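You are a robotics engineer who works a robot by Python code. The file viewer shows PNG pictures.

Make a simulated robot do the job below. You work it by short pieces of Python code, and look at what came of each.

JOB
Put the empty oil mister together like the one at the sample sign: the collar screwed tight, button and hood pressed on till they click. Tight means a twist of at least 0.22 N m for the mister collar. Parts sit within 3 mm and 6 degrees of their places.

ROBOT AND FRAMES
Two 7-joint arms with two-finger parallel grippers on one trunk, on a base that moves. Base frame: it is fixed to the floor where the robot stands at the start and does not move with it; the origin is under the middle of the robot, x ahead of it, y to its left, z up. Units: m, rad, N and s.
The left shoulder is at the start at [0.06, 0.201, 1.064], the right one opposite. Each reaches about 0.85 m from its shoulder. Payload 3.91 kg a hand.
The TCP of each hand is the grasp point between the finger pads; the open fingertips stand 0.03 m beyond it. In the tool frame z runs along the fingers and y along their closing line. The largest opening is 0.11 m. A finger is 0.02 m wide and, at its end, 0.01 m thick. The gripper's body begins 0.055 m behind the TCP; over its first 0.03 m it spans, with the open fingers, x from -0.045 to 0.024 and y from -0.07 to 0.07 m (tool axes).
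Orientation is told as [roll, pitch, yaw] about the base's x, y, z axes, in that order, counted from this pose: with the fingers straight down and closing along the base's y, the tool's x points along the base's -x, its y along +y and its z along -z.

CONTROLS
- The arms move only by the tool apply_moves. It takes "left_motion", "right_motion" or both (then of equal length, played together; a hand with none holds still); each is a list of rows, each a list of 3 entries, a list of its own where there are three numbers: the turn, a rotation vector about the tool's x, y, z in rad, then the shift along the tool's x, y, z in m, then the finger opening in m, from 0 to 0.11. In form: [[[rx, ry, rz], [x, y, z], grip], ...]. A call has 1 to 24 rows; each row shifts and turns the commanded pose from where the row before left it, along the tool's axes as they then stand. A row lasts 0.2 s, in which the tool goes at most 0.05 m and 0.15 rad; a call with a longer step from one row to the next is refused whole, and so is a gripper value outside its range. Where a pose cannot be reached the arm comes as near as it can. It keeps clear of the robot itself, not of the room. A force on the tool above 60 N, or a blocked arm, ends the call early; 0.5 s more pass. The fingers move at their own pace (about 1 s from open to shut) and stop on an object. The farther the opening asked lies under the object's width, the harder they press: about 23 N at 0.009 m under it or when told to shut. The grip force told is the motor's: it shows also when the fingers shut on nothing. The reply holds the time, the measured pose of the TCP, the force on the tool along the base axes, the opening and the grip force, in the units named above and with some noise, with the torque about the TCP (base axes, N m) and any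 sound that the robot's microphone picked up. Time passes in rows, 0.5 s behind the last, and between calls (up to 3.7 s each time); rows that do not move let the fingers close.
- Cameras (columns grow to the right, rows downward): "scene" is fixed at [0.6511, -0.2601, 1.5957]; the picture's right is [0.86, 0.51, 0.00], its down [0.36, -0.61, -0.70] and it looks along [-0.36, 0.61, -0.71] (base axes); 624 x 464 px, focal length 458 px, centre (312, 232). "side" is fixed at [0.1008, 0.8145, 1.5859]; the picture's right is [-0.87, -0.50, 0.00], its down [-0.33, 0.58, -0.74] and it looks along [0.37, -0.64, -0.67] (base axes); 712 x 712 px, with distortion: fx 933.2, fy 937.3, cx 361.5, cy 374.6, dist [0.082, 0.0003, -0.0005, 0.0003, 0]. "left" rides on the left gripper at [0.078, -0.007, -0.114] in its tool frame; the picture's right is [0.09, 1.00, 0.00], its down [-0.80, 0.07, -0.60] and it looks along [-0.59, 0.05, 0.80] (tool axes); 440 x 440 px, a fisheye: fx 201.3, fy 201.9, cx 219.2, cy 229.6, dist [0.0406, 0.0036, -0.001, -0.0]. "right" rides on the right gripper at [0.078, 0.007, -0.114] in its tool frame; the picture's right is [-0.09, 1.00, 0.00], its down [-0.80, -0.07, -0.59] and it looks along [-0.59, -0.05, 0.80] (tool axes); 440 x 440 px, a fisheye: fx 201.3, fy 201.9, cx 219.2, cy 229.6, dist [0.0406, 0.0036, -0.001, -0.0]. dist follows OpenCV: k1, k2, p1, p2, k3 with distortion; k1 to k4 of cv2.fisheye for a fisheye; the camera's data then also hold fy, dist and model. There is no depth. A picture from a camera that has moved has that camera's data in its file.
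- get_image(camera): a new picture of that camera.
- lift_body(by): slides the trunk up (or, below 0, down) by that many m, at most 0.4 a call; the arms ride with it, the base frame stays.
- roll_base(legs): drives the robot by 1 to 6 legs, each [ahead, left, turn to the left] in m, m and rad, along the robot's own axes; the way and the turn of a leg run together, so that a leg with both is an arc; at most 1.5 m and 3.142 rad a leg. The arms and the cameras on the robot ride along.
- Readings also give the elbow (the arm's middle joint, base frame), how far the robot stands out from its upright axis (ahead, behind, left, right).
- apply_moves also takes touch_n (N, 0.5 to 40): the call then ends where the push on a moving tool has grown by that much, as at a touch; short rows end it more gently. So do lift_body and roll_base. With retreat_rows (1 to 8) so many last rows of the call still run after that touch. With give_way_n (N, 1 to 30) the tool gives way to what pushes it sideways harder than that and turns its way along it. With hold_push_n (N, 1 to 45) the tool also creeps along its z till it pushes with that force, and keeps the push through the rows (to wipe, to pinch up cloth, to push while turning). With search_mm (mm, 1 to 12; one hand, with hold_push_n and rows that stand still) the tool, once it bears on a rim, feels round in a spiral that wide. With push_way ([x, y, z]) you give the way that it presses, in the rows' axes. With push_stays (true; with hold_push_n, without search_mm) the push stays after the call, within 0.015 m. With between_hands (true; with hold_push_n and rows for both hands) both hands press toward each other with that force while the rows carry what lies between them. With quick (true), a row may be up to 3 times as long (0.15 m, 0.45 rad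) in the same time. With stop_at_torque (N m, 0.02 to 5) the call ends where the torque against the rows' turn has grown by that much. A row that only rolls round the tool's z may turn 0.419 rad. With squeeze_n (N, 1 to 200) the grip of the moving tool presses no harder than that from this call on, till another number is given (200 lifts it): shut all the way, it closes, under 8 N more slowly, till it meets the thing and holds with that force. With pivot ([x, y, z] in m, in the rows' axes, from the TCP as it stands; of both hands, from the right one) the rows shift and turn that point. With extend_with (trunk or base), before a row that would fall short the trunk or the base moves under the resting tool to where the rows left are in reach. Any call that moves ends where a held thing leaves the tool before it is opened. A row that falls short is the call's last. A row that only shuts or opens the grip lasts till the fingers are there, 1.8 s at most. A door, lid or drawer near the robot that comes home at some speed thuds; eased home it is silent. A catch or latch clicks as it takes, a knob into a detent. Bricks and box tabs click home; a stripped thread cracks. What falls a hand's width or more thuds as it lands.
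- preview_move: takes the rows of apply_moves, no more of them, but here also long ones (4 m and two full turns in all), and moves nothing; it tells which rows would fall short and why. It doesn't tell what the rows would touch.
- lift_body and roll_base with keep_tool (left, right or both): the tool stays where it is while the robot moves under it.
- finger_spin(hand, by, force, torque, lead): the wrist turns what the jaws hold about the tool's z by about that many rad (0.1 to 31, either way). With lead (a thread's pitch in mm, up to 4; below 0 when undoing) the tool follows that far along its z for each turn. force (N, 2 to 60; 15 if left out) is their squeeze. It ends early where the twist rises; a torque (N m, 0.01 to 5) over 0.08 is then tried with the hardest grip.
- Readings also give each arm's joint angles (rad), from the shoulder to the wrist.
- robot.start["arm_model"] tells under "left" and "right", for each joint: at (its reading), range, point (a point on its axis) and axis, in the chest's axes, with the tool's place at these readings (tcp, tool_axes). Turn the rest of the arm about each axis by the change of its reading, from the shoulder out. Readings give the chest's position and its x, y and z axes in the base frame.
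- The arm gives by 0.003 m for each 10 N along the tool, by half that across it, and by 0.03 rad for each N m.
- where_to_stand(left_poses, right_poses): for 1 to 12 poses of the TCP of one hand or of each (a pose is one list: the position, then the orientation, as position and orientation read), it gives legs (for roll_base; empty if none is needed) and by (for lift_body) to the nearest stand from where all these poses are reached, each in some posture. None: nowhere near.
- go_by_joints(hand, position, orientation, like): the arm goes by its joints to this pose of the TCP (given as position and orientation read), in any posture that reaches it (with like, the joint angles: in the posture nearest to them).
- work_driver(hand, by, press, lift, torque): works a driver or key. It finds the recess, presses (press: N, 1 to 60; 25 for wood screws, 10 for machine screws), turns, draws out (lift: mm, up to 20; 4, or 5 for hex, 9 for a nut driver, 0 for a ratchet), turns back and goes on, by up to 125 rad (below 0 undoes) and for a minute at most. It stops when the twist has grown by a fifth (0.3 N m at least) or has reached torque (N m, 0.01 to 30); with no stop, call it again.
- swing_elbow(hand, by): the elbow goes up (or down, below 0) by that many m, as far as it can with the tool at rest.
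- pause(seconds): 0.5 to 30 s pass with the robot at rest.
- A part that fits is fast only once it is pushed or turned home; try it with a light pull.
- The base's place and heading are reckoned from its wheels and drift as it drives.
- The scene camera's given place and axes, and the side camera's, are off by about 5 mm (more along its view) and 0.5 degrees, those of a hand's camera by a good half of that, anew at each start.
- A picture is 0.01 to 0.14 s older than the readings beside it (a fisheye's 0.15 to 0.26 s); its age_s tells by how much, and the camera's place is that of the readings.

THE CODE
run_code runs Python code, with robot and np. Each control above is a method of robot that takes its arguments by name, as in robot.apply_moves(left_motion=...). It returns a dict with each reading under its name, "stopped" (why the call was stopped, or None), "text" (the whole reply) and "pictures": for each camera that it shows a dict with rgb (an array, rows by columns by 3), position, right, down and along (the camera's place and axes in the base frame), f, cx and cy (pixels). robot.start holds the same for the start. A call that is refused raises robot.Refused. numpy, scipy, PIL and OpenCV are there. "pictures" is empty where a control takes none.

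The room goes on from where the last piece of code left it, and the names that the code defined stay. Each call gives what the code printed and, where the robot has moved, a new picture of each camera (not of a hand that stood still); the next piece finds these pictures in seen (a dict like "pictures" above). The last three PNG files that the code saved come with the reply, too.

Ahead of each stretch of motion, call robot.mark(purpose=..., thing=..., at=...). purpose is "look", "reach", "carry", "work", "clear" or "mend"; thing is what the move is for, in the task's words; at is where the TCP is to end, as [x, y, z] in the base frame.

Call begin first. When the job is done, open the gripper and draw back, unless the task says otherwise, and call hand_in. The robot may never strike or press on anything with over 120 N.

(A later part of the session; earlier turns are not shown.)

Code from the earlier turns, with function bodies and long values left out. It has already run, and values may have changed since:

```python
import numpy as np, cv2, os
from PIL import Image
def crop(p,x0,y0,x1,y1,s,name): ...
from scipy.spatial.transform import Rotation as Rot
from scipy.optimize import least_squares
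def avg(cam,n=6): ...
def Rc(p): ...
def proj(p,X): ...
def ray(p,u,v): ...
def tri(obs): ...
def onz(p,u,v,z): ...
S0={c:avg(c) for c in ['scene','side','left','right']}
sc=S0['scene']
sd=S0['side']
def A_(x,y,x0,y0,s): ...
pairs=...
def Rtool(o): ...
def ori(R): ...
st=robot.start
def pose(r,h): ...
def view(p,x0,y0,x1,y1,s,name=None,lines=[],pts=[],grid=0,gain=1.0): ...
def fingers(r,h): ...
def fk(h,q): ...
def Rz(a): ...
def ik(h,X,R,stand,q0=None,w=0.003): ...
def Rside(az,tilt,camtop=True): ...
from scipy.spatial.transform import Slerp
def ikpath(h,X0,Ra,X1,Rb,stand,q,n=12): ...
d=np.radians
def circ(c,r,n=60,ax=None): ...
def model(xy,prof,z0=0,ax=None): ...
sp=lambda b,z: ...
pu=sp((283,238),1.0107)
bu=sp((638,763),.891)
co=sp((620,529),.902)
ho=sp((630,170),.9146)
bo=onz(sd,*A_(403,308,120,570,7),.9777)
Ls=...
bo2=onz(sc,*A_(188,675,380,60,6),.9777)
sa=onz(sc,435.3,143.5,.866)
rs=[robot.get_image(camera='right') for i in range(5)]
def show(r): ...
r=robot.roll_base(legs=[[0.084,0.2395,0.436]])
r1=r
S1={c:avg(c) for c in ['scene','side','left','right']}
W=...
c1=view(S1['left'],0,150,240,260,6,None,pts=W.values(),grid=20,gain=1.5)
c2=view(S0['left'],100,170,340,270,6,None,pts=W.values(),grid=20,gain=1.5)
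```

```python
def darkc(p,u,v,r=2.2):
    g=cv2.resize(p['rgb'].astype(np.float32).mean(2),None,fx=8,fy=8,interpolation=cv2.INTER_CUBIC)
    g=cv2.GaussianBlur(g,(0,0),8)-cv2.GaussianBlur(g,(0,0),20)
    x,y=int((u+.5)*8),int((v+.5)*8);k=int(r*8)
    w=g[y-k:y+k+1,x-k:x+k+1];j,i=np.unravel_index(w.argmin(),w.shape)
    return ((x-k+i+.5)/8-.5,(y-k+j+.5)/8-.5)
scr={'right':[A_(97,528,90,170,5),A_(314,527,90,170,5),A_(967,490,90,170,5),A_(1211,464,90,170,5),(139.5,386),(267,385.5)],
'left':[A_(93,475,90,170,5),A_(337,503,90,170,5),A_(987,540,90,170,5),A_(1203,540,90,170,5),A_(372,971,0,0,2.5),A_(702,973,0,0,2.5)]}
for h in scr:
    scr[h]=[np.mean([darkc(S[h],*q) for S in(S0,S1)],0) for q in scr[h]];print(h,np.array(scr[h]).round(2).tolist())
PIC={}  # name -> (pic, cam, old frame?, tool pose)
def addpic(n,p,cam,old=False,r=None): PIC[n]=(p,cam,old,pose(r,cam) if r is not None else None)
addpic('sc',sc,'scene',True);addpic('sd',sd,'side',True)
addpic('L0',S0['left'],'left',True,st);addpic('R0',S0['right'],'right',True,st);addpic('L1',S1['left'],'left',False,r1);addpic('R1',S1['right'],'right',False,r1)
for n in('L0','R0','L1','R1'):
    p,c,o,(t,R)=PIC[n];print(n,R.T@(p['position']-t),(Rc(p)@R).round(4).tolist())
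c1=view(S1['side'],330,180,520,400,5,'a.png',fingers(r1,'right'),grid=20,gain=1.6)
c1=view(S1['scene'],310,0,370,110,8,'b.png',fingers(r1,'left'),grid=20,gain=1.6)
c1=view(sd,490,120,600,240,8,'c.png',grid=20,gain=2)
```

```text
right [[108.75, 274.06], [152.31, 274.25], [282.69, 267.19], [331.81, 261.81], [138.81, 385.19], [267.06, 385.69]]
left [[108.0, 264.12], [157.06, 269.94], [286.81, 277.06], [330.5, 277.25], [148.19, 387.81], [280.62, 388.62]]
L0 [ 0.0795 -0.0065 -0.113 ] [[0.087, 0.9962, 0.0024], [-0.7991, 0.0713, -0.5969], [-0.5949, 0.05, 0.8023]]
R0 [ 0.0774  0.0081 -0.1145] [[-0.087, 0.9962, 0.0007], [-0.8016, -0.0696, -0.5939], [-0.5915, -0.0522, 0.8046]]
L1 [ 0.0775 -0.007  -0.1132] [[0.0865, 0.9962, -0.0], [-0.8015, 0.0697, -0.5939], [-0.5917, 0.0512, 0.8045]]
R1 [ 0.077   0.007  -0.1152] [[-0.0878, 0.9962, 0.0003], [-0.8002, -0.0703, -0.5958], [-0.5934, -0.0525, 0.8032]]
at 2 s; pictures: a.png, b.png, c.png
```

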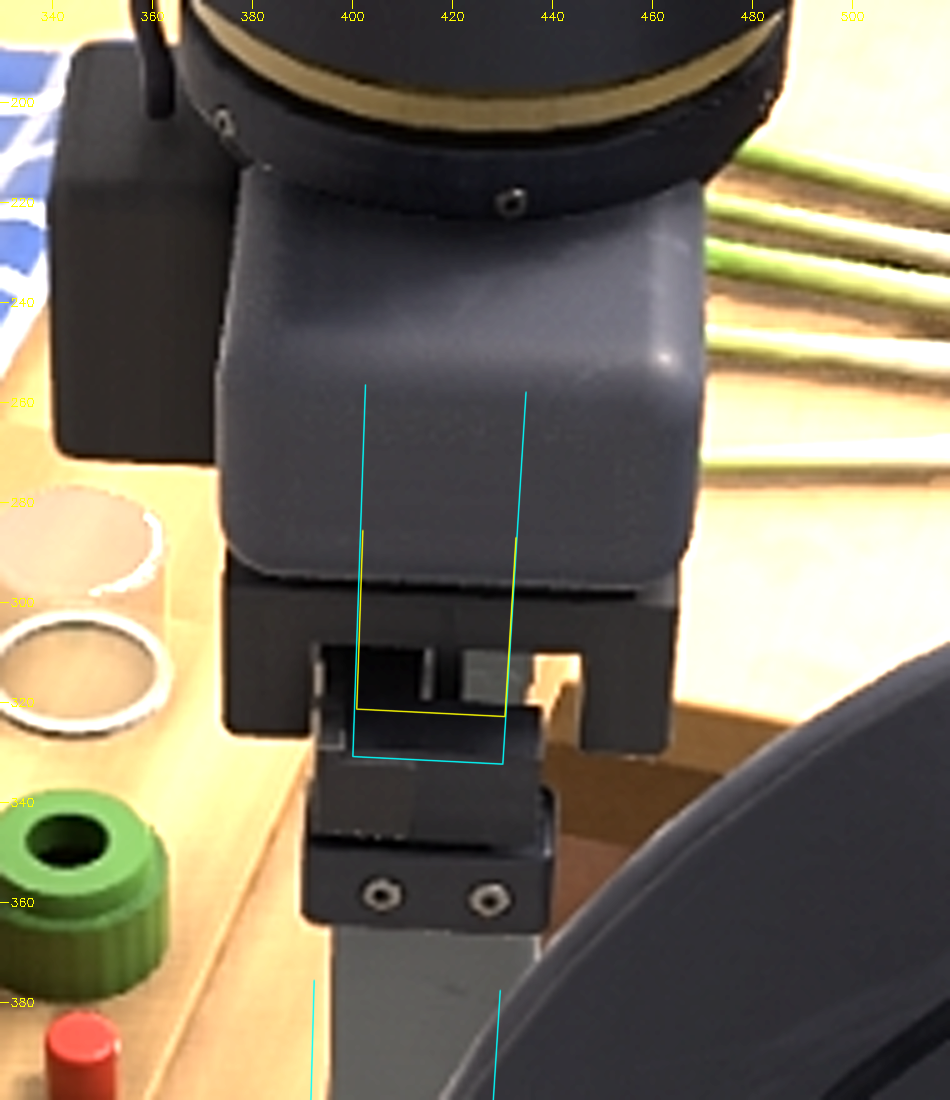

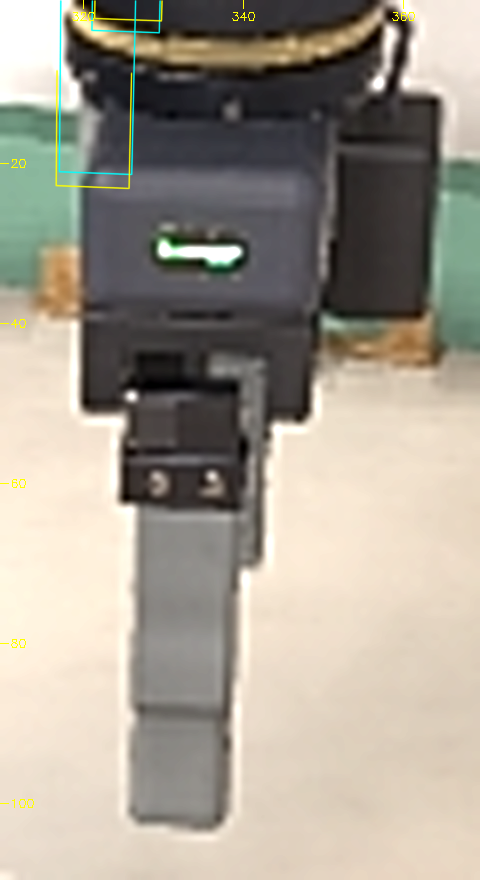

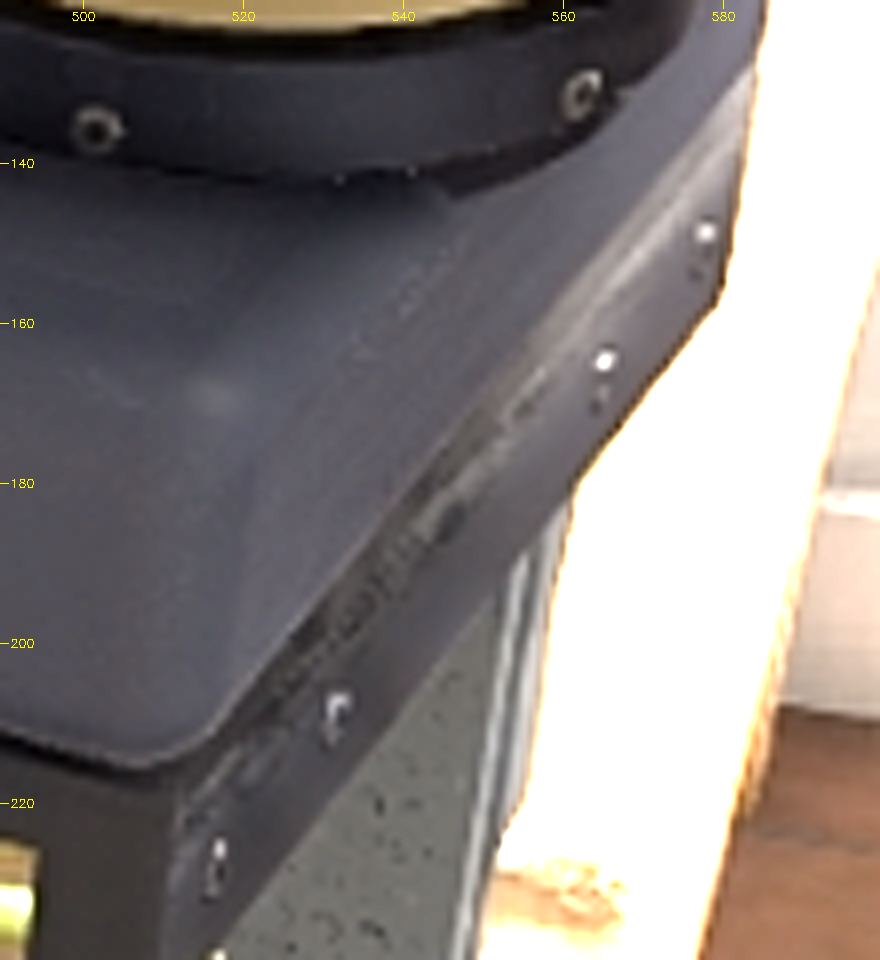

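```python
def mount(h):
    s=1 if h=='right' else -1;a=d(36.45);Z=Rz(s*d(5))
    return Z@np.array([0.0783,0,-0.114]),np.array([Z@[0,1,0],Z@[-np.cos(a),0,-np.sin(a)],Z@[-np.sin(a),0,np.cos(a)]])
def toolfrom(p,h):
    m,M=mount(h);R=Rot.from_matrix(Rc(p).T@M).as_matrix();return p['position']-R@m,R
CAMS=['scene','side','left','right']
def corr(p,cam,old,C=None,G=None):
    C=CAL if C is None else C;G=GO if G is None else G
    c=C[cam];R=Rot.from_matrix(Rc(p)).as_matrix();pos=p['position']+c[:3]@R;R=Rot.from_rotvec(c[3:]).as_matrix().T@R
    if old:
        Z=Rz(G[2]);o=np.array([.03,.26,0]);pos=Z@(pos-o)+o+[G[0],G[1],0];R=R@Z.T
    q=dict(p);q.update(position=pos,right=R[0],down=R[1],along=R[2]);return q
OBS=[] # pic, point, u,v,sigma
def ob(n,k,x,y,x0=0,y0=0,s=1,sg=0.4): OBS.append((n,k,*A_(x,y,x0,y0,s),sg))
nm={'stem top':'stem','button top':'button','collar top':'collar','hood top':'hoodt','hood bot':'hoodb','tray c1':'tray1','tray c2':'tray2','stand c':'st1','stand c2':'st2','flange':'flange'}
for k,(a,b) in pairs.items(): ob('sc',nm[k],*a,310,260,6);ob('sd',nm[k],*b,240,260,6)
ob('sc','st3',422,303,310,260,6);ob('sd','st3',486,313,240,260,6,.8);ob('sc','st4',603,345,310,260,6,.6);ob('sd','st4',220,262,240,260,6,.6)
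ob('sc','neck',188,675,380,60,6,.6);ob('sd','neck',403,308,120,570,7);ob('sc','eggc',433,295,sg=.8);ob('sd','eggc',203,458,sg=.8)
for k,q in {'stem':(335,466),'button':(404,205),'collar':(304,251),'hoodb':(198,265),'hoodt':(158,303),'tray1':(132,146),'tray2':(519,163),'st1':(419,377),'st2':(438,481),'st3':(296,366),'neck':(1241,435),'eggc':(692,421),'flange':(361,430)}.items(): ob('R1',k,*q,40,150,6,1.2 if k=='eggc' else .5)
for k,q in {'stem':(584,590),'button':(457,324),'collar':(362,402),'hoodb':(182,463),'hoodt':(183,518),'tray1':(80,367),'neck':(1254,276),'flange':(567,541),'st3':(488,507),'st4':(497,597)}.items(): ob('R0',k,*q,200,150,6,.6)
for k,q in {'collar':(103,203),'tray2':(249,155),'eggc':(377,379),'flange':(91,358)}.items(): ob('L1',k,*q,0,150,6,.7)
for k,q in {'tray2':(388,853-660),'eggc':(594,1052-660),'flange':(303,1127-660),'st2':(384,1152-660)}.items(): ob('L0',k,*q,100,170,6,.7)
TOB=[] # pic, hand-pic giving tool pose, feature, u,v,sigma
def tob(n,hp,f,x,y,x0=0,y0=0,s=1,sg=0.4): TOB.append((n,hp,f,*A_(x,y,x0,y0,s),sg))
def feat(f,g):
    xs,y1,y2,zs,rr,zr,xf,yf,zf,xc,yc,zc=g
    if f[0]=='rail': return np.array([f[1]*xs,np.sign(f[2])*(y1 if abs(f[2])==1 else y2),zs])
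    if f[0]=='ring': return np.array([rr*np.cos(d(f[1])),rr*np.sin(d(f[1])),zr])
    if f[0]=='fs': return np.array([f[1]*xf,f[2]*(f[3]+yf),zf])
    if f[0]=='tip': return np.array([f[1]*xc,f[2]*(f[3]+yc),zc])
for j,q in zip((2,1,-1,-2),[(217,868),(335,720),(602,382),(702,252)]): tob('sd','L0',('rail',1,j),*q,490,120,8,.7)
tob('sd','L0',('ring',90),97,131,490,120,8);tob('sd','L0',('ring',30),583,95,490,120,8)
tob('sd','L0',('fs',-1,1,.055),127,358,420,190,5);tob('sd','L0',('fs',1,1,.055),220,389,420,190,5)
tob('sd','R1',('ring',90),511,202,330,180,5);tob('sd','R1',('ring',150),223,124,330,180,5,.6);tob('sd','R1',('fs',-1,1,.055),382,894,330,180,5);tob('sd','R1',('fs',1,1,.055),489,900,330,180,5)
for f,q in [(('rail',-1,-2),(256,735)),(('rail',-1,-1),(320,685)),(('ring',210),(346,501)),(('ring',270),(192,510)),(('fs',1,-1,.055),(91,806)),(('fs',-1,-1,.055),(128,821))]: tob('sc','R0',f,*q,130,30,5,.6)
for f,q in [(('rail',-1,-2),(860,72)),(('rail',-1,-1),(898,47)),(('fs',1,-1,.055),(736,131)),(('fs',-1,-1,.055),(768,139))]: tob('sc','L0',f,*q,130,30,5,.6)
for f,q in [(('ring',270),(232,110)),(('fs',1,-1,.055),(157,483)),(('fs',-1,-1,.055),(211,484))]: tob('sc','L1',f,*q,310,0,8,.6)
for h,n in(('left','L1'),('right','R1')):
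    for f,q in zip([('rail',1,-2),('rail',1,-1),('rail',1,1),('rail',1,2),('ring',-30),('ring',30)],scr[h]): tob(n,n,f,*q,sg=.35 if f[0]=='rail' else .6)
tob('R1','R1',('tip',-1,-1,.055),710,410,40,150,6,.7);tob('R1','R1',('tip',-1,1,.055),522,355,200,150,6,.7);tob('R1','R1',('tip',1,-1,.055),678,298,40,150,6,.6);tob('R1','R1',('tip',1,1,.055),536,233,200,150,6,.6)
tob('L1','L1',('tip',-1,-1,.055),917,355,0,150,6,.7);tob('L1','L1',('tip',-1,1,.055),1092,302,100,170,6,.7);tob('L1','L1',('tip',1,-1,.055),905,238,0,150,6,.6);tob('L1','L1',('tip',1,1,.055),1122,188,100,170,6,.6)
g0=np.array([.024,.027,.047,-.062,.033,-.105,.006,.015,-.04,.0092,.0003,.029]);gs=np.array([.003,.01,.01,.01,.01,.01,.01,.01,.01,.0006,.0005,.0006])
def solveBA(verbose=True):
    global CAL,GO,GEO,WP,COV
    keys=sorted({o[1] for o in OBS})
    X0=[tri([(PIC[o[0]][0],o[2],o[3]) for o in OBS if o[1]==k])[0] for k in keys]
    hp=[n for n in PIC if PIC[n][1] in('left','right')]
    def unpack(x): return {c:x[6*i:6*i+6] for i,c in enumerate(CAMS)},x[24:27],x[27:39],{k:x[39+3*i:42+3*i] for i,k in enumerate(keys)},{n:x[39+3*len(keys)+3*i:42+3*len(keys)+3*i] for i,n in enumerate(hp)}
    def f(x):
        C,G,g,Wp,N=unpack(x);res=[]
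        base={n:(dict(v[0],position=v[0]['position']+N[n]) if n in N else v[0]) for n,v in PIC.items()}
        PC={n:corr(base[n],v[1],v[2],C,G) for n,v in PIC.items()}
        Z={c:np.zeros(6) for c in CAMS}
        TP={n:toolfrom(corr(base[n],PIC[n][1],PIC[n][2],Z,G),PIC[n][1]) for n in hp}
        for n,k,u,v,s in OBS: res.append((proj(PC[n],Wp[k])[0]-[u,v])/s)
        for n,h,ft,u,v,s in TOB:
            t,R=TP[h];res.append((proj(PC[n],t+R@feat(ft,g))[0]-[u,v])/s)
        for c in CAMS: res.append(C[c]/(np.array([.004,.004,.007,.007,.007,.007]) if c in CAMS[:2] else np.array([.002,.002,.004,.004,.004,.004])))
        res.append(G/[.015,.015,.03]);res.append((g-g0)/gs)
        for n in hp: res.append(N[n]/0.0003)
        return np.concatenate(res)
    s=least_squares(f,np.r_[np.zeros(27),g0,np.ravel(X0),np.zeros(3*len(hp))],x_scale=0.001,loss='soft_l1',f_scale=2)
    CAL,GO,GEO,WP,N=unpack(s.x);COV=np.sqrt(np.diag(np.linalg.inv(s.jac.T@s.jac)));E=unpack(COV)
    if verbose:
        print('rms',np.sqrt(np.mean(s.fun**2)))
        for c in CAMS: print(c,CAL[c],E[0][c])
        print('odo',GO,E[1]);print('geo',GEO)
        for k in keys: print(k,WP[k],E[3][k])
        rr=s.fun[:2*(len(OBS)+len(TOB))].reshape(-1,2)
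        for o,e in zip(OBS+TOB,rr):
            if np.abs(e).max()>2.2: print('big',o[:3],e.round(1))
solveBA()
```

```text
rms 12.208762171162522
scene [ 0.0087  0.0165  0.0044  0.0209 -0.0244 -0.0032] [0.0024 0.0026 0.0025 0.0047 0.0034 0.0026]
side [-0.0048 -0.0037  0.0158 -0.0039  0.0096 -0.0036] [0.0013 0.0014 0.0031 0.0018 0.0023 0.0023]
left [ 0.0009 -0.0015  0.0029  0.0015 -0.0063 -0.0028] [0.0002 0.0005 0.0011 0.0024 0.002  0.0016]
right [-0.0002 -0.0003  0.0031  0.0021 -0.0034 -0.0049] [0.0002 0.0006 0.0011 0.0026 0.0018 0.0015]
odo [-0.0005  0.0093  0.0148] [0.001  0.0015 0.0025]
geo [ 0.0204  0.0251  0.0457 -0.0612  0.0314 -0.1032  0.0054  0.0204 -0.0502  0.0091 -0.0005  0.0287]
button [0.4801 0.1915 0.8924] [0.0018 0.0016 0.0023]
collar [0.5097 0.1488 0.9027] [0.0019 0.0016 0.0022]
eggc [0.5599 0.3395 0.8751] [0.0022 0.0016 0.0027]
flange [0.5308 0.2198 0.9791] [0.0017 0.0014 0.0018]
hoodb [0.5562 0.0688 0.8755] [0.0022 0.0019 0.0024]
hoodt [0.5569 0.0683 0.9138] [0.0021 0.0018 0.0022]
neck [0.4152 0.5412 0.9771] [0.0017 0.0015 0.0026]
st1 [0.4994 0.2432 0.977 ] [0.0017 0.0014 0.0019]
st2 [0.547  0.2543 0.9766] [0.0018 0.0014 0.0019]
st3 [0.5148 0.1849 0.9747] [0.0018 0.0015 0.0019]
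st4 [0.5616 0.1965 0.9756] [0.0019 0.0015 0.0019]
stem [0.5305 0.2203 1.0089] [0.0017 0.0014 0.0017]
tray1 [0.5049 0.0265 0.8733] [0.0021 0.002  0.0025]
tray2 [0.4542 0.2375 0.8751] [0.0018 0.0016 0.0025]
big ('sc', 'neck', 410.9166666666667) [2.9 5.6]
big ('R1', 'stem', 95.41666666666666) [-1.6  2.6]
big ('R1', 'neck', 246.41666666666666) [ 4.1 -1.9]
big ('R0', 'neck', 408.58333333333337) [ 2.4 -0.1]
big ('sd', 'L0', ('ring', 90)) [-3.2 -6.6]
big ('sd', 'L0', ('ring', 30)) [0.1 4. ]
big ('sd', 'R1', ('ring', 90)) [-12.9  -0.7]
big ('sd', 'R1', ('ring', 150)) [ 0.5 -8.4]
big ('sc', 'L0', ('rail', -1, -2)) [1. 3.]
big ('sc', 'L0', ('rail', -1, -1)) [0.4 3.5]
big ('sc', 'L1', ('ring', 270)) [-11.4 -96.9]
big ('sc', 'L1', ('fs', 1, -1, 0.055)) [  -4.4 -116.2]
big ('sc', 'L1', ('fs', -1, -1, 0.055)) [  -6.9 -116.2]
big ('L1', 'L1', ('ring', -30)) [13.6 -0.4]
big ('L1', 'L1', ('ring', 30)) [18.9  0.1]
big ('R1', 'R1', ('ring', -30)) [ 7.2 -1. ]
big ('R1', 'R1', ('ring', 30)) [22.1 -0.1]
at 2 s; pictures: none, as the robot has not moved
```

```python
TOB=[(o[0],'R1' if (o[0]=='sc' and o[1]=='L1') else o[1],*o[2:]) for o in TOB]
def feat(f,g):
    xs,y1,y2,zs,rr,zr,xf,yf,zf,xc,ph,zc=g
    if f[0]=='rail': return np.array([f[1]*xs,np.sign(f[2])*(y1 if abs(f[2])==1 else y2),zs])
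    if f[0]=='ring': a=d(f[1])+ph*30;return np.array([rr*np.cos(a),rr*np.sin(a),zr])
    if f[0]=='fs': return np.array([f[1]*xf,f[2]*(f[3]+yf),zf])
    if f[0]=='tip': return np.array([f[1]*xc,f[2]*(f[3]+0.0002),zc])
g0[10]=-0.003;gs[10]=0.01
solveBA()
```

```text
rms 0.5638018476300111
scene [ 0.0022  0.0013  0.0071 -0.0035 -0.0103 -0.0045] [0.0017 0.0014 0.002  0.0024 0.0025 0.002 ]
side [ 0.0011 -0.0032  0.0101 -0.0082 -0.0013  0.0041] [0.0011 0.0012 0.0022 0.0015 0.0019 0.0019]
left [ 0.0003 -0.0021 -0.0001 -0.0035  0.0002 -0.0028] [0.0002 0.0005 0.0007 0.0022 0.0015 0.0014]
right [-0.0007 -0.0008 -0.0001 -0.0006 -0.0028 -0.0035] [0.0002 0.0005 0.0007 0.0022 0.0015 0.0013]
odo [0.0015 0.0069 0.0044] [0.0006 0.0009 0.0023]
geo [ 0.0228  0.025   0.0455 -0.0638  0.0317 -0.1052  0.0054  0.0163 -0.0491  0.0093 -0.004   0.0289]
button [0.4863 0.1865 0.8851] [0.0013 0.0011 0.0015]
collar [0.5155 0.1436 0.896 ] [0.0014 0.0011 0.0015]
eggc [0.57   0.3342 0.8669] [0.0017 0.0013 0.002 ]
flange [0.5367 0.2147 0.9743] [0.0012 0.001  0.0012]
hoodb [0.5617 0.0627 0.8685] [0.0016 0.0013 0.0016]
hoodt [0.5616 0.0625 0.9078] [0.0015 0.0013 0.0015]
neck [0.4228 0.5396 0.9732] [0.001  0.0009 0.0015]
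st1 [0.5055 0.2382 0.9717] [0.0012 0.001  0.0013]
st2 [0.5536 0.2489 0.9717] [0.0013 0.001  0.0013]
st3 [0.5202 0.1799 0.9699] [0.0013 0.0011 0.0014]
st4 [0.5674 0.1911 0.9712] [0.0014 0.0012 0.0014]
stem [0.5359 0.2152 1.0048] [0.0012 0.001  0.0012]
tray1 [0.5093 0.0208 0.8659] [0.0015 0.0014 0.0017]
tray2 [0.4612 0.2325 0.8666] [0.0013 0.001  0.0016]
big ('R1', 'stem', 95.41666666666666) [-2.4  2.1]
at 2 s; pictures: none, as the robot has not moved
```

```python
def cur(h):
    p=robot.get_image(camera=h)['pictures'][h];return toolfrom(p,h)
def rows_from(poses,grips):
    rows=[]
    for (t0,Ra),(t1,Rb),g in zip(poses[:-1],poses[1:],grips):
        rows.append([Rot.from_matrix(Ra.T@Rb).as_rotvec().tolist(),(Ra.T@(np.array(t1)-t0)).tolist(),float(g)])
    return rows
def ease(n,a=0.25):
    t=(np.arange(n)+.5)/n;v=np.minimum(1,np.minimum(t,1-t)/a+0.15);return np.r_[0,np.cumsum(v)/v.sum()].clip(0,1)
def bez(ctrl,s):
    from math import comb
    c=np.array(ctrl,float);k=len(c)-1;u=np.linspace(0,1,400)
    Pp=sum(comb(k,i)*((1-u)**(k-i)*u**i)[:,None]*c[i] for i in range(k+1))
    Lh=np.r_[0,np.cumsum(np.linalg.norm(np.diff(Pp,axis=0),axis=1))]+u*1e-9
    return np.array([np.interp(s*Lh[-1],Lh,Pp[:,i]) for i in range(3)]).T
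def path(ctrl,Ra,Rb,n,r0=0,r1=1):
    s=ease(n);Pp=bez(ctrl,s);sl=Slerp([0,1],Rot.from_matrix([Ra,Rb]))
    return [(p,sl(np.clip((x-r0)/(r1-r0),0,1)).as_matrix()) for p,x in zip(Pp,s)]
def mx(rows): return max(np.linalg.norm(r[0]) for r in rows),max(np.linalg.norm(r[1]) for r in rows)
STAND=(0.0299,0.259,0.437,1.0638)
RL=Rside(d(-20),d(10));Bg=np.array([0.4228,0.5396,0.912]);preL=Bg-0.08*RL[:,2]
qL0=np.array(r1['left_joint angles']);qL1,e,pts=ik('left',preL,RL,STAND,[0.5,.9,.3,2.3,2.3,1.1,-.45]);print(qL1,e,pts[3],pts[5])
tl,Rl=cur('left');tr,Rr=cur('right');print(tl,ori(Rl),tr,ori(Rr))
PL=path([tl,[0.25,0.58,1.16],preL+[-0.03,0.01,0.05],preL],Rl,RL,24)
Rp=Rtool([0,0,d(-78)]);preP=np.array([0.5362,0.215,1.062])
PR=path([tr,[0.42,0.28,1.2],preP+[0,0,0.07],preP],Rr,Rp,24)
q=qL0;qr=np.array(r1['right_joint angles'])
for (t,R),(t2,R2) in zip(PL,PR):
    q,e,pts=ik('left',t,R,STAND,q);qr,e2,p2=ik('right',t2,R2,STAND,qr);print(t.round(2),q.round(2),round(e,4),pts[3].round(2),pts[5].round(2),'|',t2.round(2),p2[3].round(2))
rowsL=rows_from(PL,np.linspace(.11,.09,24));rowsR=rows_from(PR,np.linspace(.107,.04,24));print(mx(rowsL),mx(rowsR))
print(robot.preview_move(left_motion=rowsL,right_motion=rowsR)['text'])
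```

```text
[ 0.6412  0.771   0.1656  2.3388  1.9111  1.0355 -0.269 ] 3.4221920431127525e-05 [0.0784 0.7408 1.2439] [0.1591 0.6356 0.9616]
[0.1153 0.6952 1.2368] [-0.0021  0.0012  0.4394] [0.286  0.4303 1.2188] [-0.0025  0.      0.4364]
[0.12 0.7  1.24] [ 0.94 -0.36  0.51  1.58 -0.14  1.73 -0.47] 0.0 [-0.07  0.45  1.39] [0.12 0.7  1.44] | [0.29 0.43 1.22] [0.21 0.13 1.4 ]
[0.12 0.69 1.23] [ 0.98 -0.36  0.54  1.58 -0.12  1.73 -0.46] 0.0 [-0.07  0.45  1.4 ] [0.12 0.7  1.44] | [0.29 0.43 1.22] [0.21 0.13 1.4 ]
[0.12 0.69 1.23] [ 1.01 -0.35  0.57  1.59 -0.09  1.74 -0.41] 0.0 [-0.06  0.45  1.4 ] [0.12 0.7  1.44] | [0.29 0.42 1.22] [0.21 0.12 1.4 ]
[0.13 0.68 1.23] [ 1.04 -0.34  0.61  1.59 -0.05  1.75 -0.34] 0.0 [-0.06  0.46  1.4 ] [0.13 0.7  1.43] | [0.3  0.41 1.22] [0.21 0.11 1.4 ]
[0.14 0.67 1.22] [ 1.06 -0.32  0.64  1.61 -0.    1.76 -0.24] 0.0 [-0.06  0.47  1.4 ] [0.14 0.71 1.42] | [0.31 0.4  1.21] [0.21 0.11 1.4 ]
[0.16 0.66 1.21] [ 1.06 -0.28  0.67  1.63  0.05  1.75 -0.12] 0.0 [-0.06  0.48  1.4 ] [0.15 0.71 1.41] | [0.32 0.39 1.21] [0.22 0.1  1.4 ]
[0.17 0.65 1.2 ] [ 1.05 -0.25  0.68  1.66  0.11  1.73  0.01] 0.0 [-0.06  0.49  1.4 ] [0.16 0.72 1.39] | [0.34 0.38 1.21] [0.22 0.09 1.4 ]
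[0.18 0.64 1.18] [ 1.03 -0.21  0.68  1.69  0.17  1.69  0.13] 0.0 [-0.06  0.5   1.4 ] [0.16 0.72 1.37] | [0.35 0.36 1.21] [0.22 0.08 1.4 ]
[0.2  0.63 1.17] [ 1.02 -0.18  0.68  1.74  0.23  1.64  0.23] 0.0 [-0.06  0.51  1.39] [0.17 0.73 1.35] | [0.37 0.35 1.2 ] [0.22 0.07 1.4 ]
[0.21 0.62 1.15] [ 1.02 -0.14  0.68  1.79  0.3   1.58  0.32] 0.0 [-0.06  0.52  1.39] [0.17 0.73 1.33] | [0.38 0.34 1.2 ] [0.22 0.07 1.4 ]
[0.22 0.62 1.14] [ 1.02 -0.11  0.68  1.84  0.37  1.51  0.39] 0.0 [-0.06  0.54  1.39] [0.17 0.73 1.3 ] | [0.39 0.32 1.19] [0.22 0.06 1.4 ]
[0.24 0.61 1.12] [ 1.02 -0.07  0.67  1.9   0.43  1.43  0.44] 0.0 [-0.05  0.55  1.39] [0.17 0.73 1.27] | [0.41 0.31 1.19] [0.22 0.06 1.4 ]
[0.25 0.6  1.11] [ 1.02 -0.03  0.67  1.95  0.5   1.34  0.48] 0.0 [-0.05  0.56  1.38] [0.17 0.73 1.25] | [0.42 0.3  1.18] [0.22 0.06 1.39]
[0.26 0.6  1.09] [1.03 0.02 0.66 2.01 0.57 1.24 0.5 ] 0.0 [-0.05  0.58  1.38] [0.17 0.73 1.22] | [0.44 0.29 1.17] [0.22 0.06 1.39]
[0.27 0.59 1.07] [1.03 0.07 0.66 2.07 0.65 1.15 0.51] 0.0 [-0.05  0.59  1.37] [0.17 0.72 1.19] | [0.45 0.27 1.17] [0.23 0.06 1.39]
[0.28 0.59 1.05] [1.03 0.14 0.65 2.13 0.74 1.05 0.49] 0.0 [-0.04  0.61  1.36] [0.16 0.72 1.16] | [0.46 0.26 1.16] [0.23 0.06 1.39]
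[0.29 0.58 1.04] [1.04 0.22 0.65 2.18 0.84 0.95 0.45] 0.0 [-0.04  0.64  1.35] [0.16 0.71 1.13] | [0.48 0.25 1.15] [0.23 0.07 1.39]
[0.3  0.58 1.02] [1.05 0.31 0.65 2.23 0.97 0.85 0.38] 0.0 [-0.04  0.66  1.34] [0.16 0.7  1.1 ] | [0.49 0.24 1.14] [0.24 0.07 1.39]
[0.31 0.58 1.  ] [1.06 0.41 0.66 2.27 1.11 0.76 0.28] 0.0 [-0.03  0.69  1.31] [0.16 0.69 1.07] | [0.51 0.23 1.13] [0.24 0.08 1.39]
[0.32 0.57 0.98] [1.08 0.53 0.67 2.3  1.29 0.68 0.13] 0.0 [-0.03  0.72  1.29] [0.16 0.68 1.04] | [0.52 0.23 1.11] [0.25 0.09 1.39]
[0.33 0.57 0.96] [ 1.08  0.65  0.67  2.32  1.48  0.64 -0.04] 0.0 [-0.03  0.74  1.26] [0.16 0.67 1.01] | [0.53 0.22 1.1 ] [0.25 0.1  1.39]
[0.34 0.57 0.95] [ 1.08  0.74  0.65  2.33  1.65  0.64 -0.2 ] 0.0 [-0.02  0.76  1.23] [0.16 0.66 0.99] | [0.53 0.22 1.09] [0.26 0.11 1.39]
[0.34 0.57 0.94] [ 1.06  0.81  0.63  2.34  1.77  0.67 -0.31] 0.0 [-0.01  0.77  1.21] [0.16 0.65 0.98] | [0.53 0.22 1.07] [0.26 0.11 1.39]
[0.35 0.57 0.93] [ 1.05  0.86  0.62  2.34  1.85  0.69 -0.38] 0.0 [-0.    0.78  1.19] [0.16 0.64 0.97] | [0.54 0.22 1.07] [0.26 0.12 1.39]
[0.35 0.57 0.93] [ 1.04  0.89  0.61  2.34  1.9   0.71 -0.41] 0.0 [-0.    0.78  1.19] [0.16 0.64 0.96] | [0.54 0.22 1.06] [0.26 0.12 1.39]
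(np.float64(0.12928907047162969), np.float64(0.021399983629031994)) (np.float64(0.0914106981474948), np.float64(0.01976580262014761))
every row is in reach
at 2 s; pictures: scene, side
```

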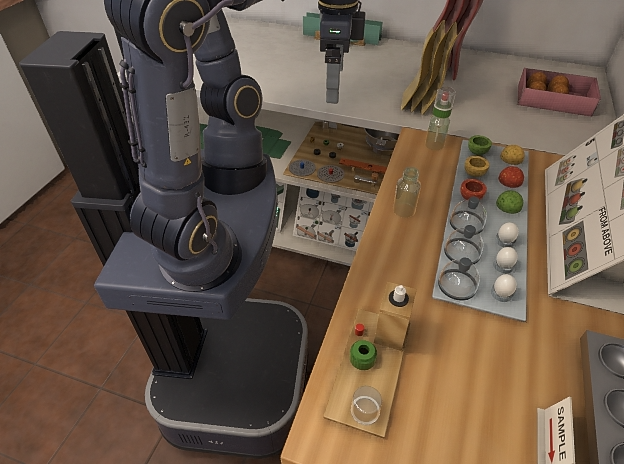

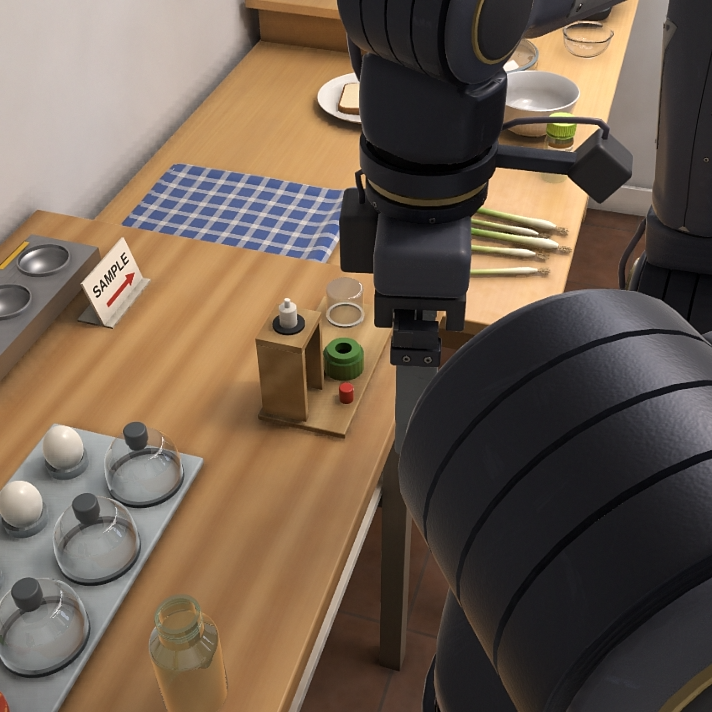

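```python
robot.mark(purpose='reach',thing='mister pump (right hand) and bottle (left hand)',at=preP.tolist())
r=robot.apply_moves(left_motion=rowsL,right_motion=rowsR);print(r['text'])
def snap(n=6): return {c:avg(c,n if c in('left','right') else 2) for c in CAMS}
S2=snap();r2=r
for h in('left','right'):
    t,R=toolfrom(S2[h],h);print(h,t,ori(R))
print(preL,ori(RL),preP)
def CC(S): return {c:corr(S[c],c,c in('scene','side')) for c in S}
C2=CC(S2)
def bottle(b,z=0.9732,ax=None): return model(b,[(0,.0168),(0,.0135),(-.022,.0168),(-.034,.026),(-.112,.026)],z,ax)
def pump(b,z,ax=None): return model(b,[(.0305,.003),(.0225,.009),(0,.009),(0,.0165)],z,ax)
view(C2['left'],120,100,320,330,5,'a.png',bottle(WP['neck']),grid=20,gain=1.4)
view(C2['right'],130,90,310,250,7,'b.png',pump(WP['flange'],.9743),pts=[WP[k] for k in WP],grid=20,gain=1.3)
```

```text
t: 8.2
left_position: [0.3482, 0.5661, 0.9282]
left_orientation: [-0.002, 1.39, 2.79]
left_force: [1.0, -0.5, 0.0]
left_moment: [0.03, 0.01, 0.03]
left_opening: 0.089
left_grasp_force: 0.0
left_joint angles: [1.082, 0.904, 0.66, 2.346, 1.902, 0.665, -0.435]
left_elbow: [-0.0123, 0.7843, 1.1784]
right_position: [0.5342, 0.2136, 1.0621]
right_orientation: [-0.001, 0.003, -1.359]
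right_force: [-0.6, -0.3, 0.0]
right_moment: [0.04, 0.04, 0.01]
right_opening: 0.0401
right_grasp_force: 0.0
right_joint angles: [-0.667, 0.344, -0.782, 1.691, -0.115, 1.173, 1.758]
right_elbow: [0.2686, 0.0977, 1.389]
left joints allow a turn about the tool's z of: [2.793, -4.538]
right joints allow a turn about the tool's z of: [2.269, -5.061]
trunk travel left (down, up): [-0.508, 0.082]
robot x, y, heading: [0.0281, 0.258, 0.437]
stands out: [0.499, 0.287, 0.576, 0.302]
chest position: [0.0301, 0.2583, 1.0637]
chest axes: [[0.9061, 0.423, -0.0014], [-0.423, 0.9061, -0.0005], [0.0011, 0.001, 1.0]]
left [0.3487 0.5663 0.9275] [0.0008 1.3912 2.7927]
right [0.5345 0.2137 1.0613] [ 0.0017  0.0027 -1.3614]
[0.3488 0.5665 0.9259] [0.     1.3963 2.7925] [0.5362 0.215  1.062 ]
at 8 s; pictures: scene, right, left, side, a.png, b.png
```

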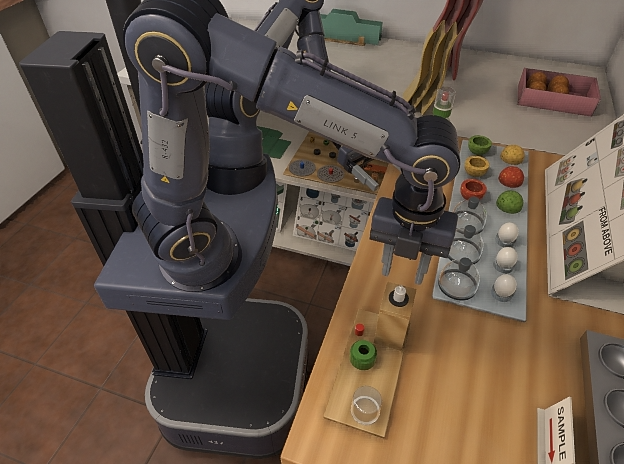

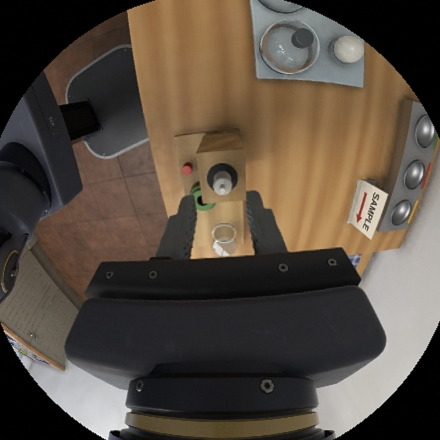

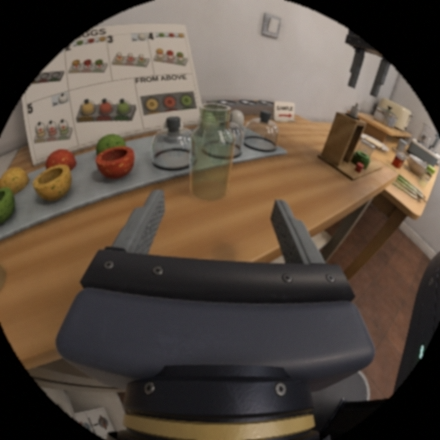

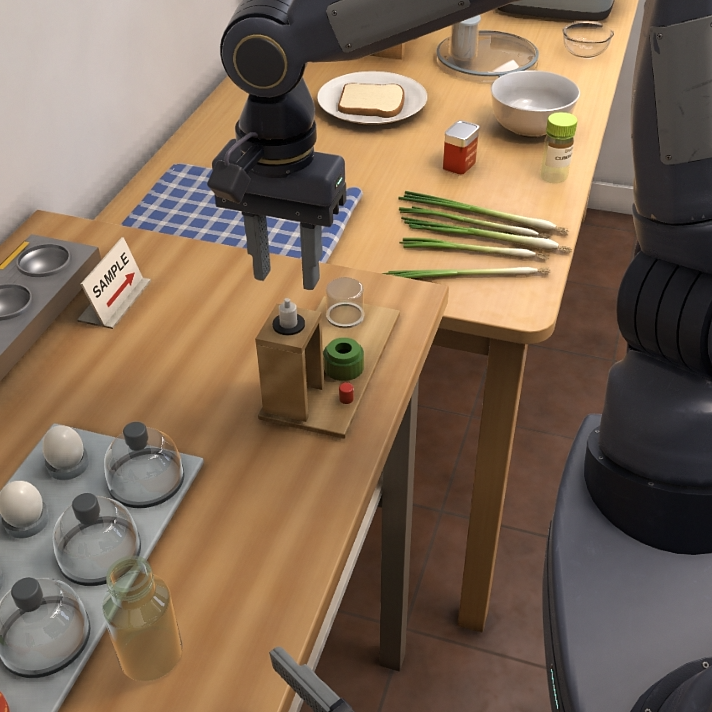

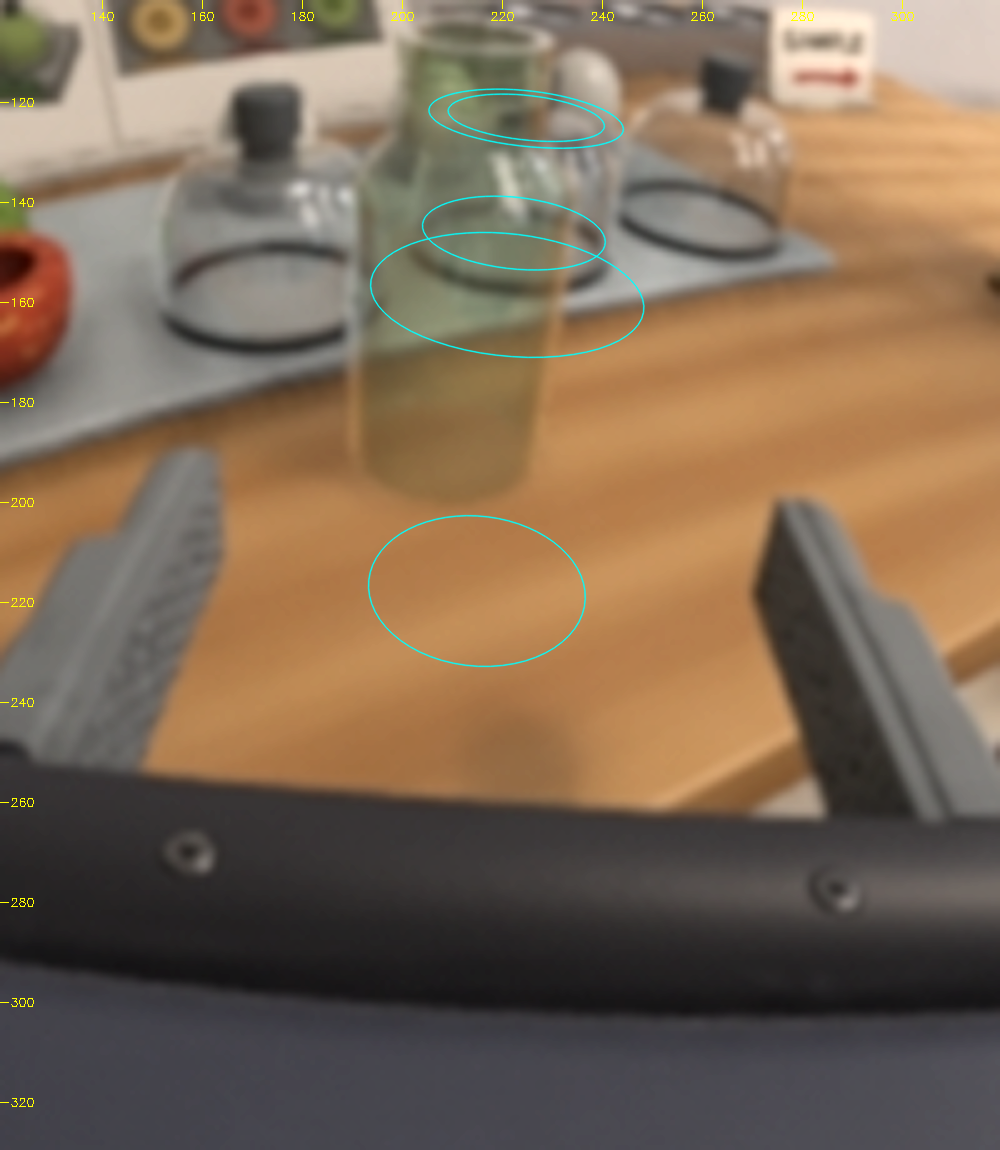

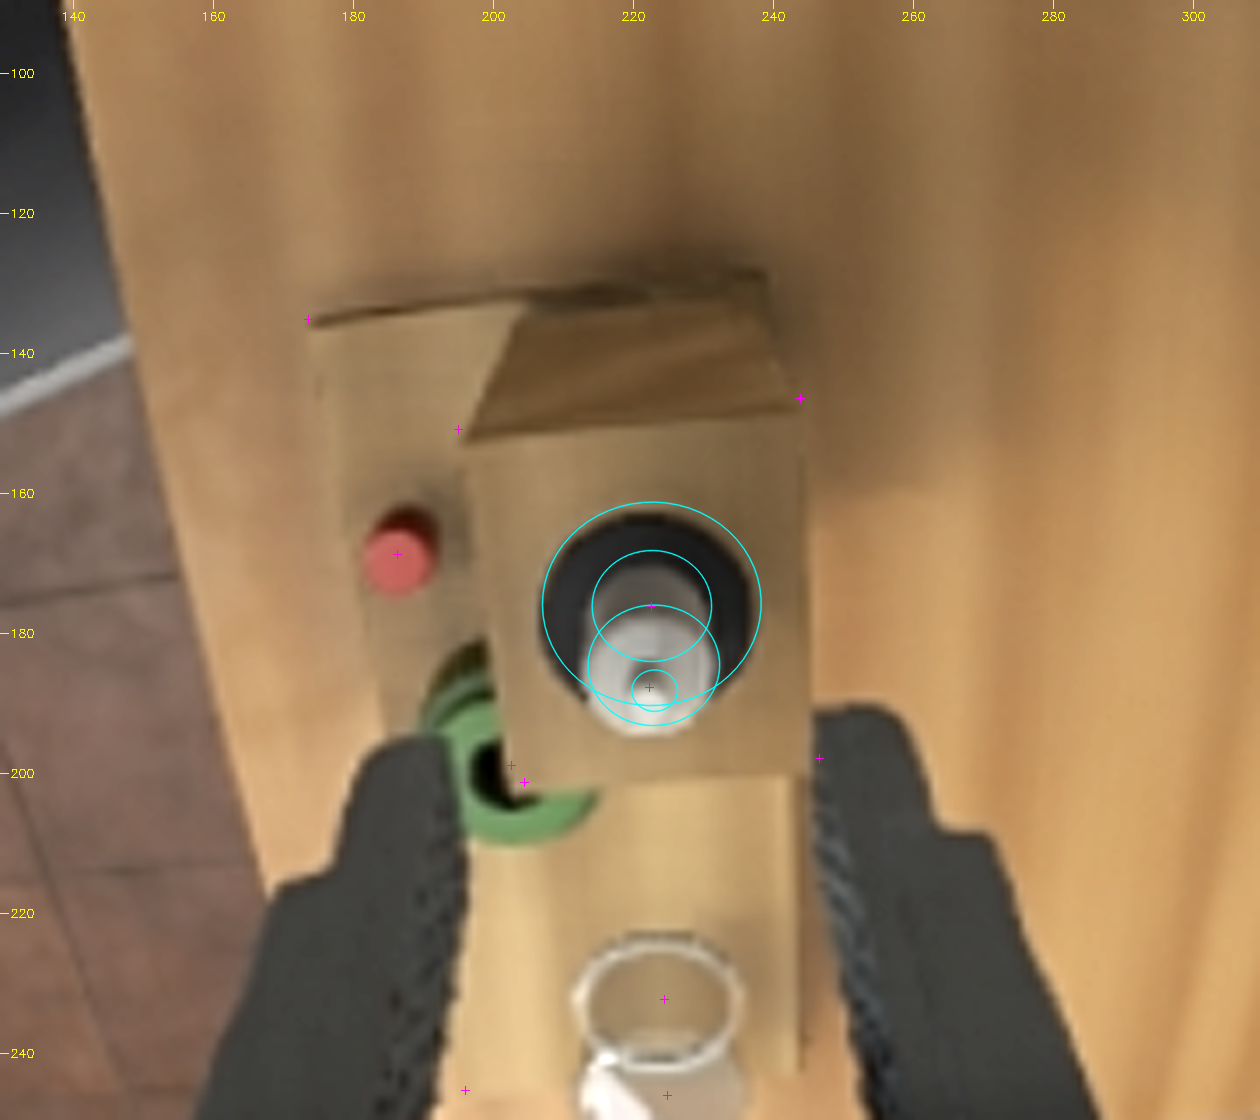

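```python
nk,e=tri([(C2['side'],129.5,575),(C2['left'],215,106.5)]);print(nk,e)
view(C2['side'],85,545,200,690,8,'a.png',bottle(nk,nk[2]))
view(C2['left'],170,85,260,210,9,'b.png',bottle(nk,nk[2]),grid=20,gain=1.4)
t,R=toolfrom(S2['right'],'right')
def fing(S,h,w):
    t,R=toolfrom(S[h],h);return fingers({h+'_position':t,h+'_orientation':ori(R),h+'_opening':w},h)[::2]
view(C2['side'],205,140,355,340,6,'c.png',fing(S2,'right',.04),pts=[t+R@feat(('rail',1,j),GEO) for j in(-2,-1,1,2)],gain=1.4)
```

```text
[0.4751 0.5315 0.9753] [array([-0.1,  0.1]), array([ 0.1, -0. ])]
at 8 s; pictures: a.png, b.png, c.png
```

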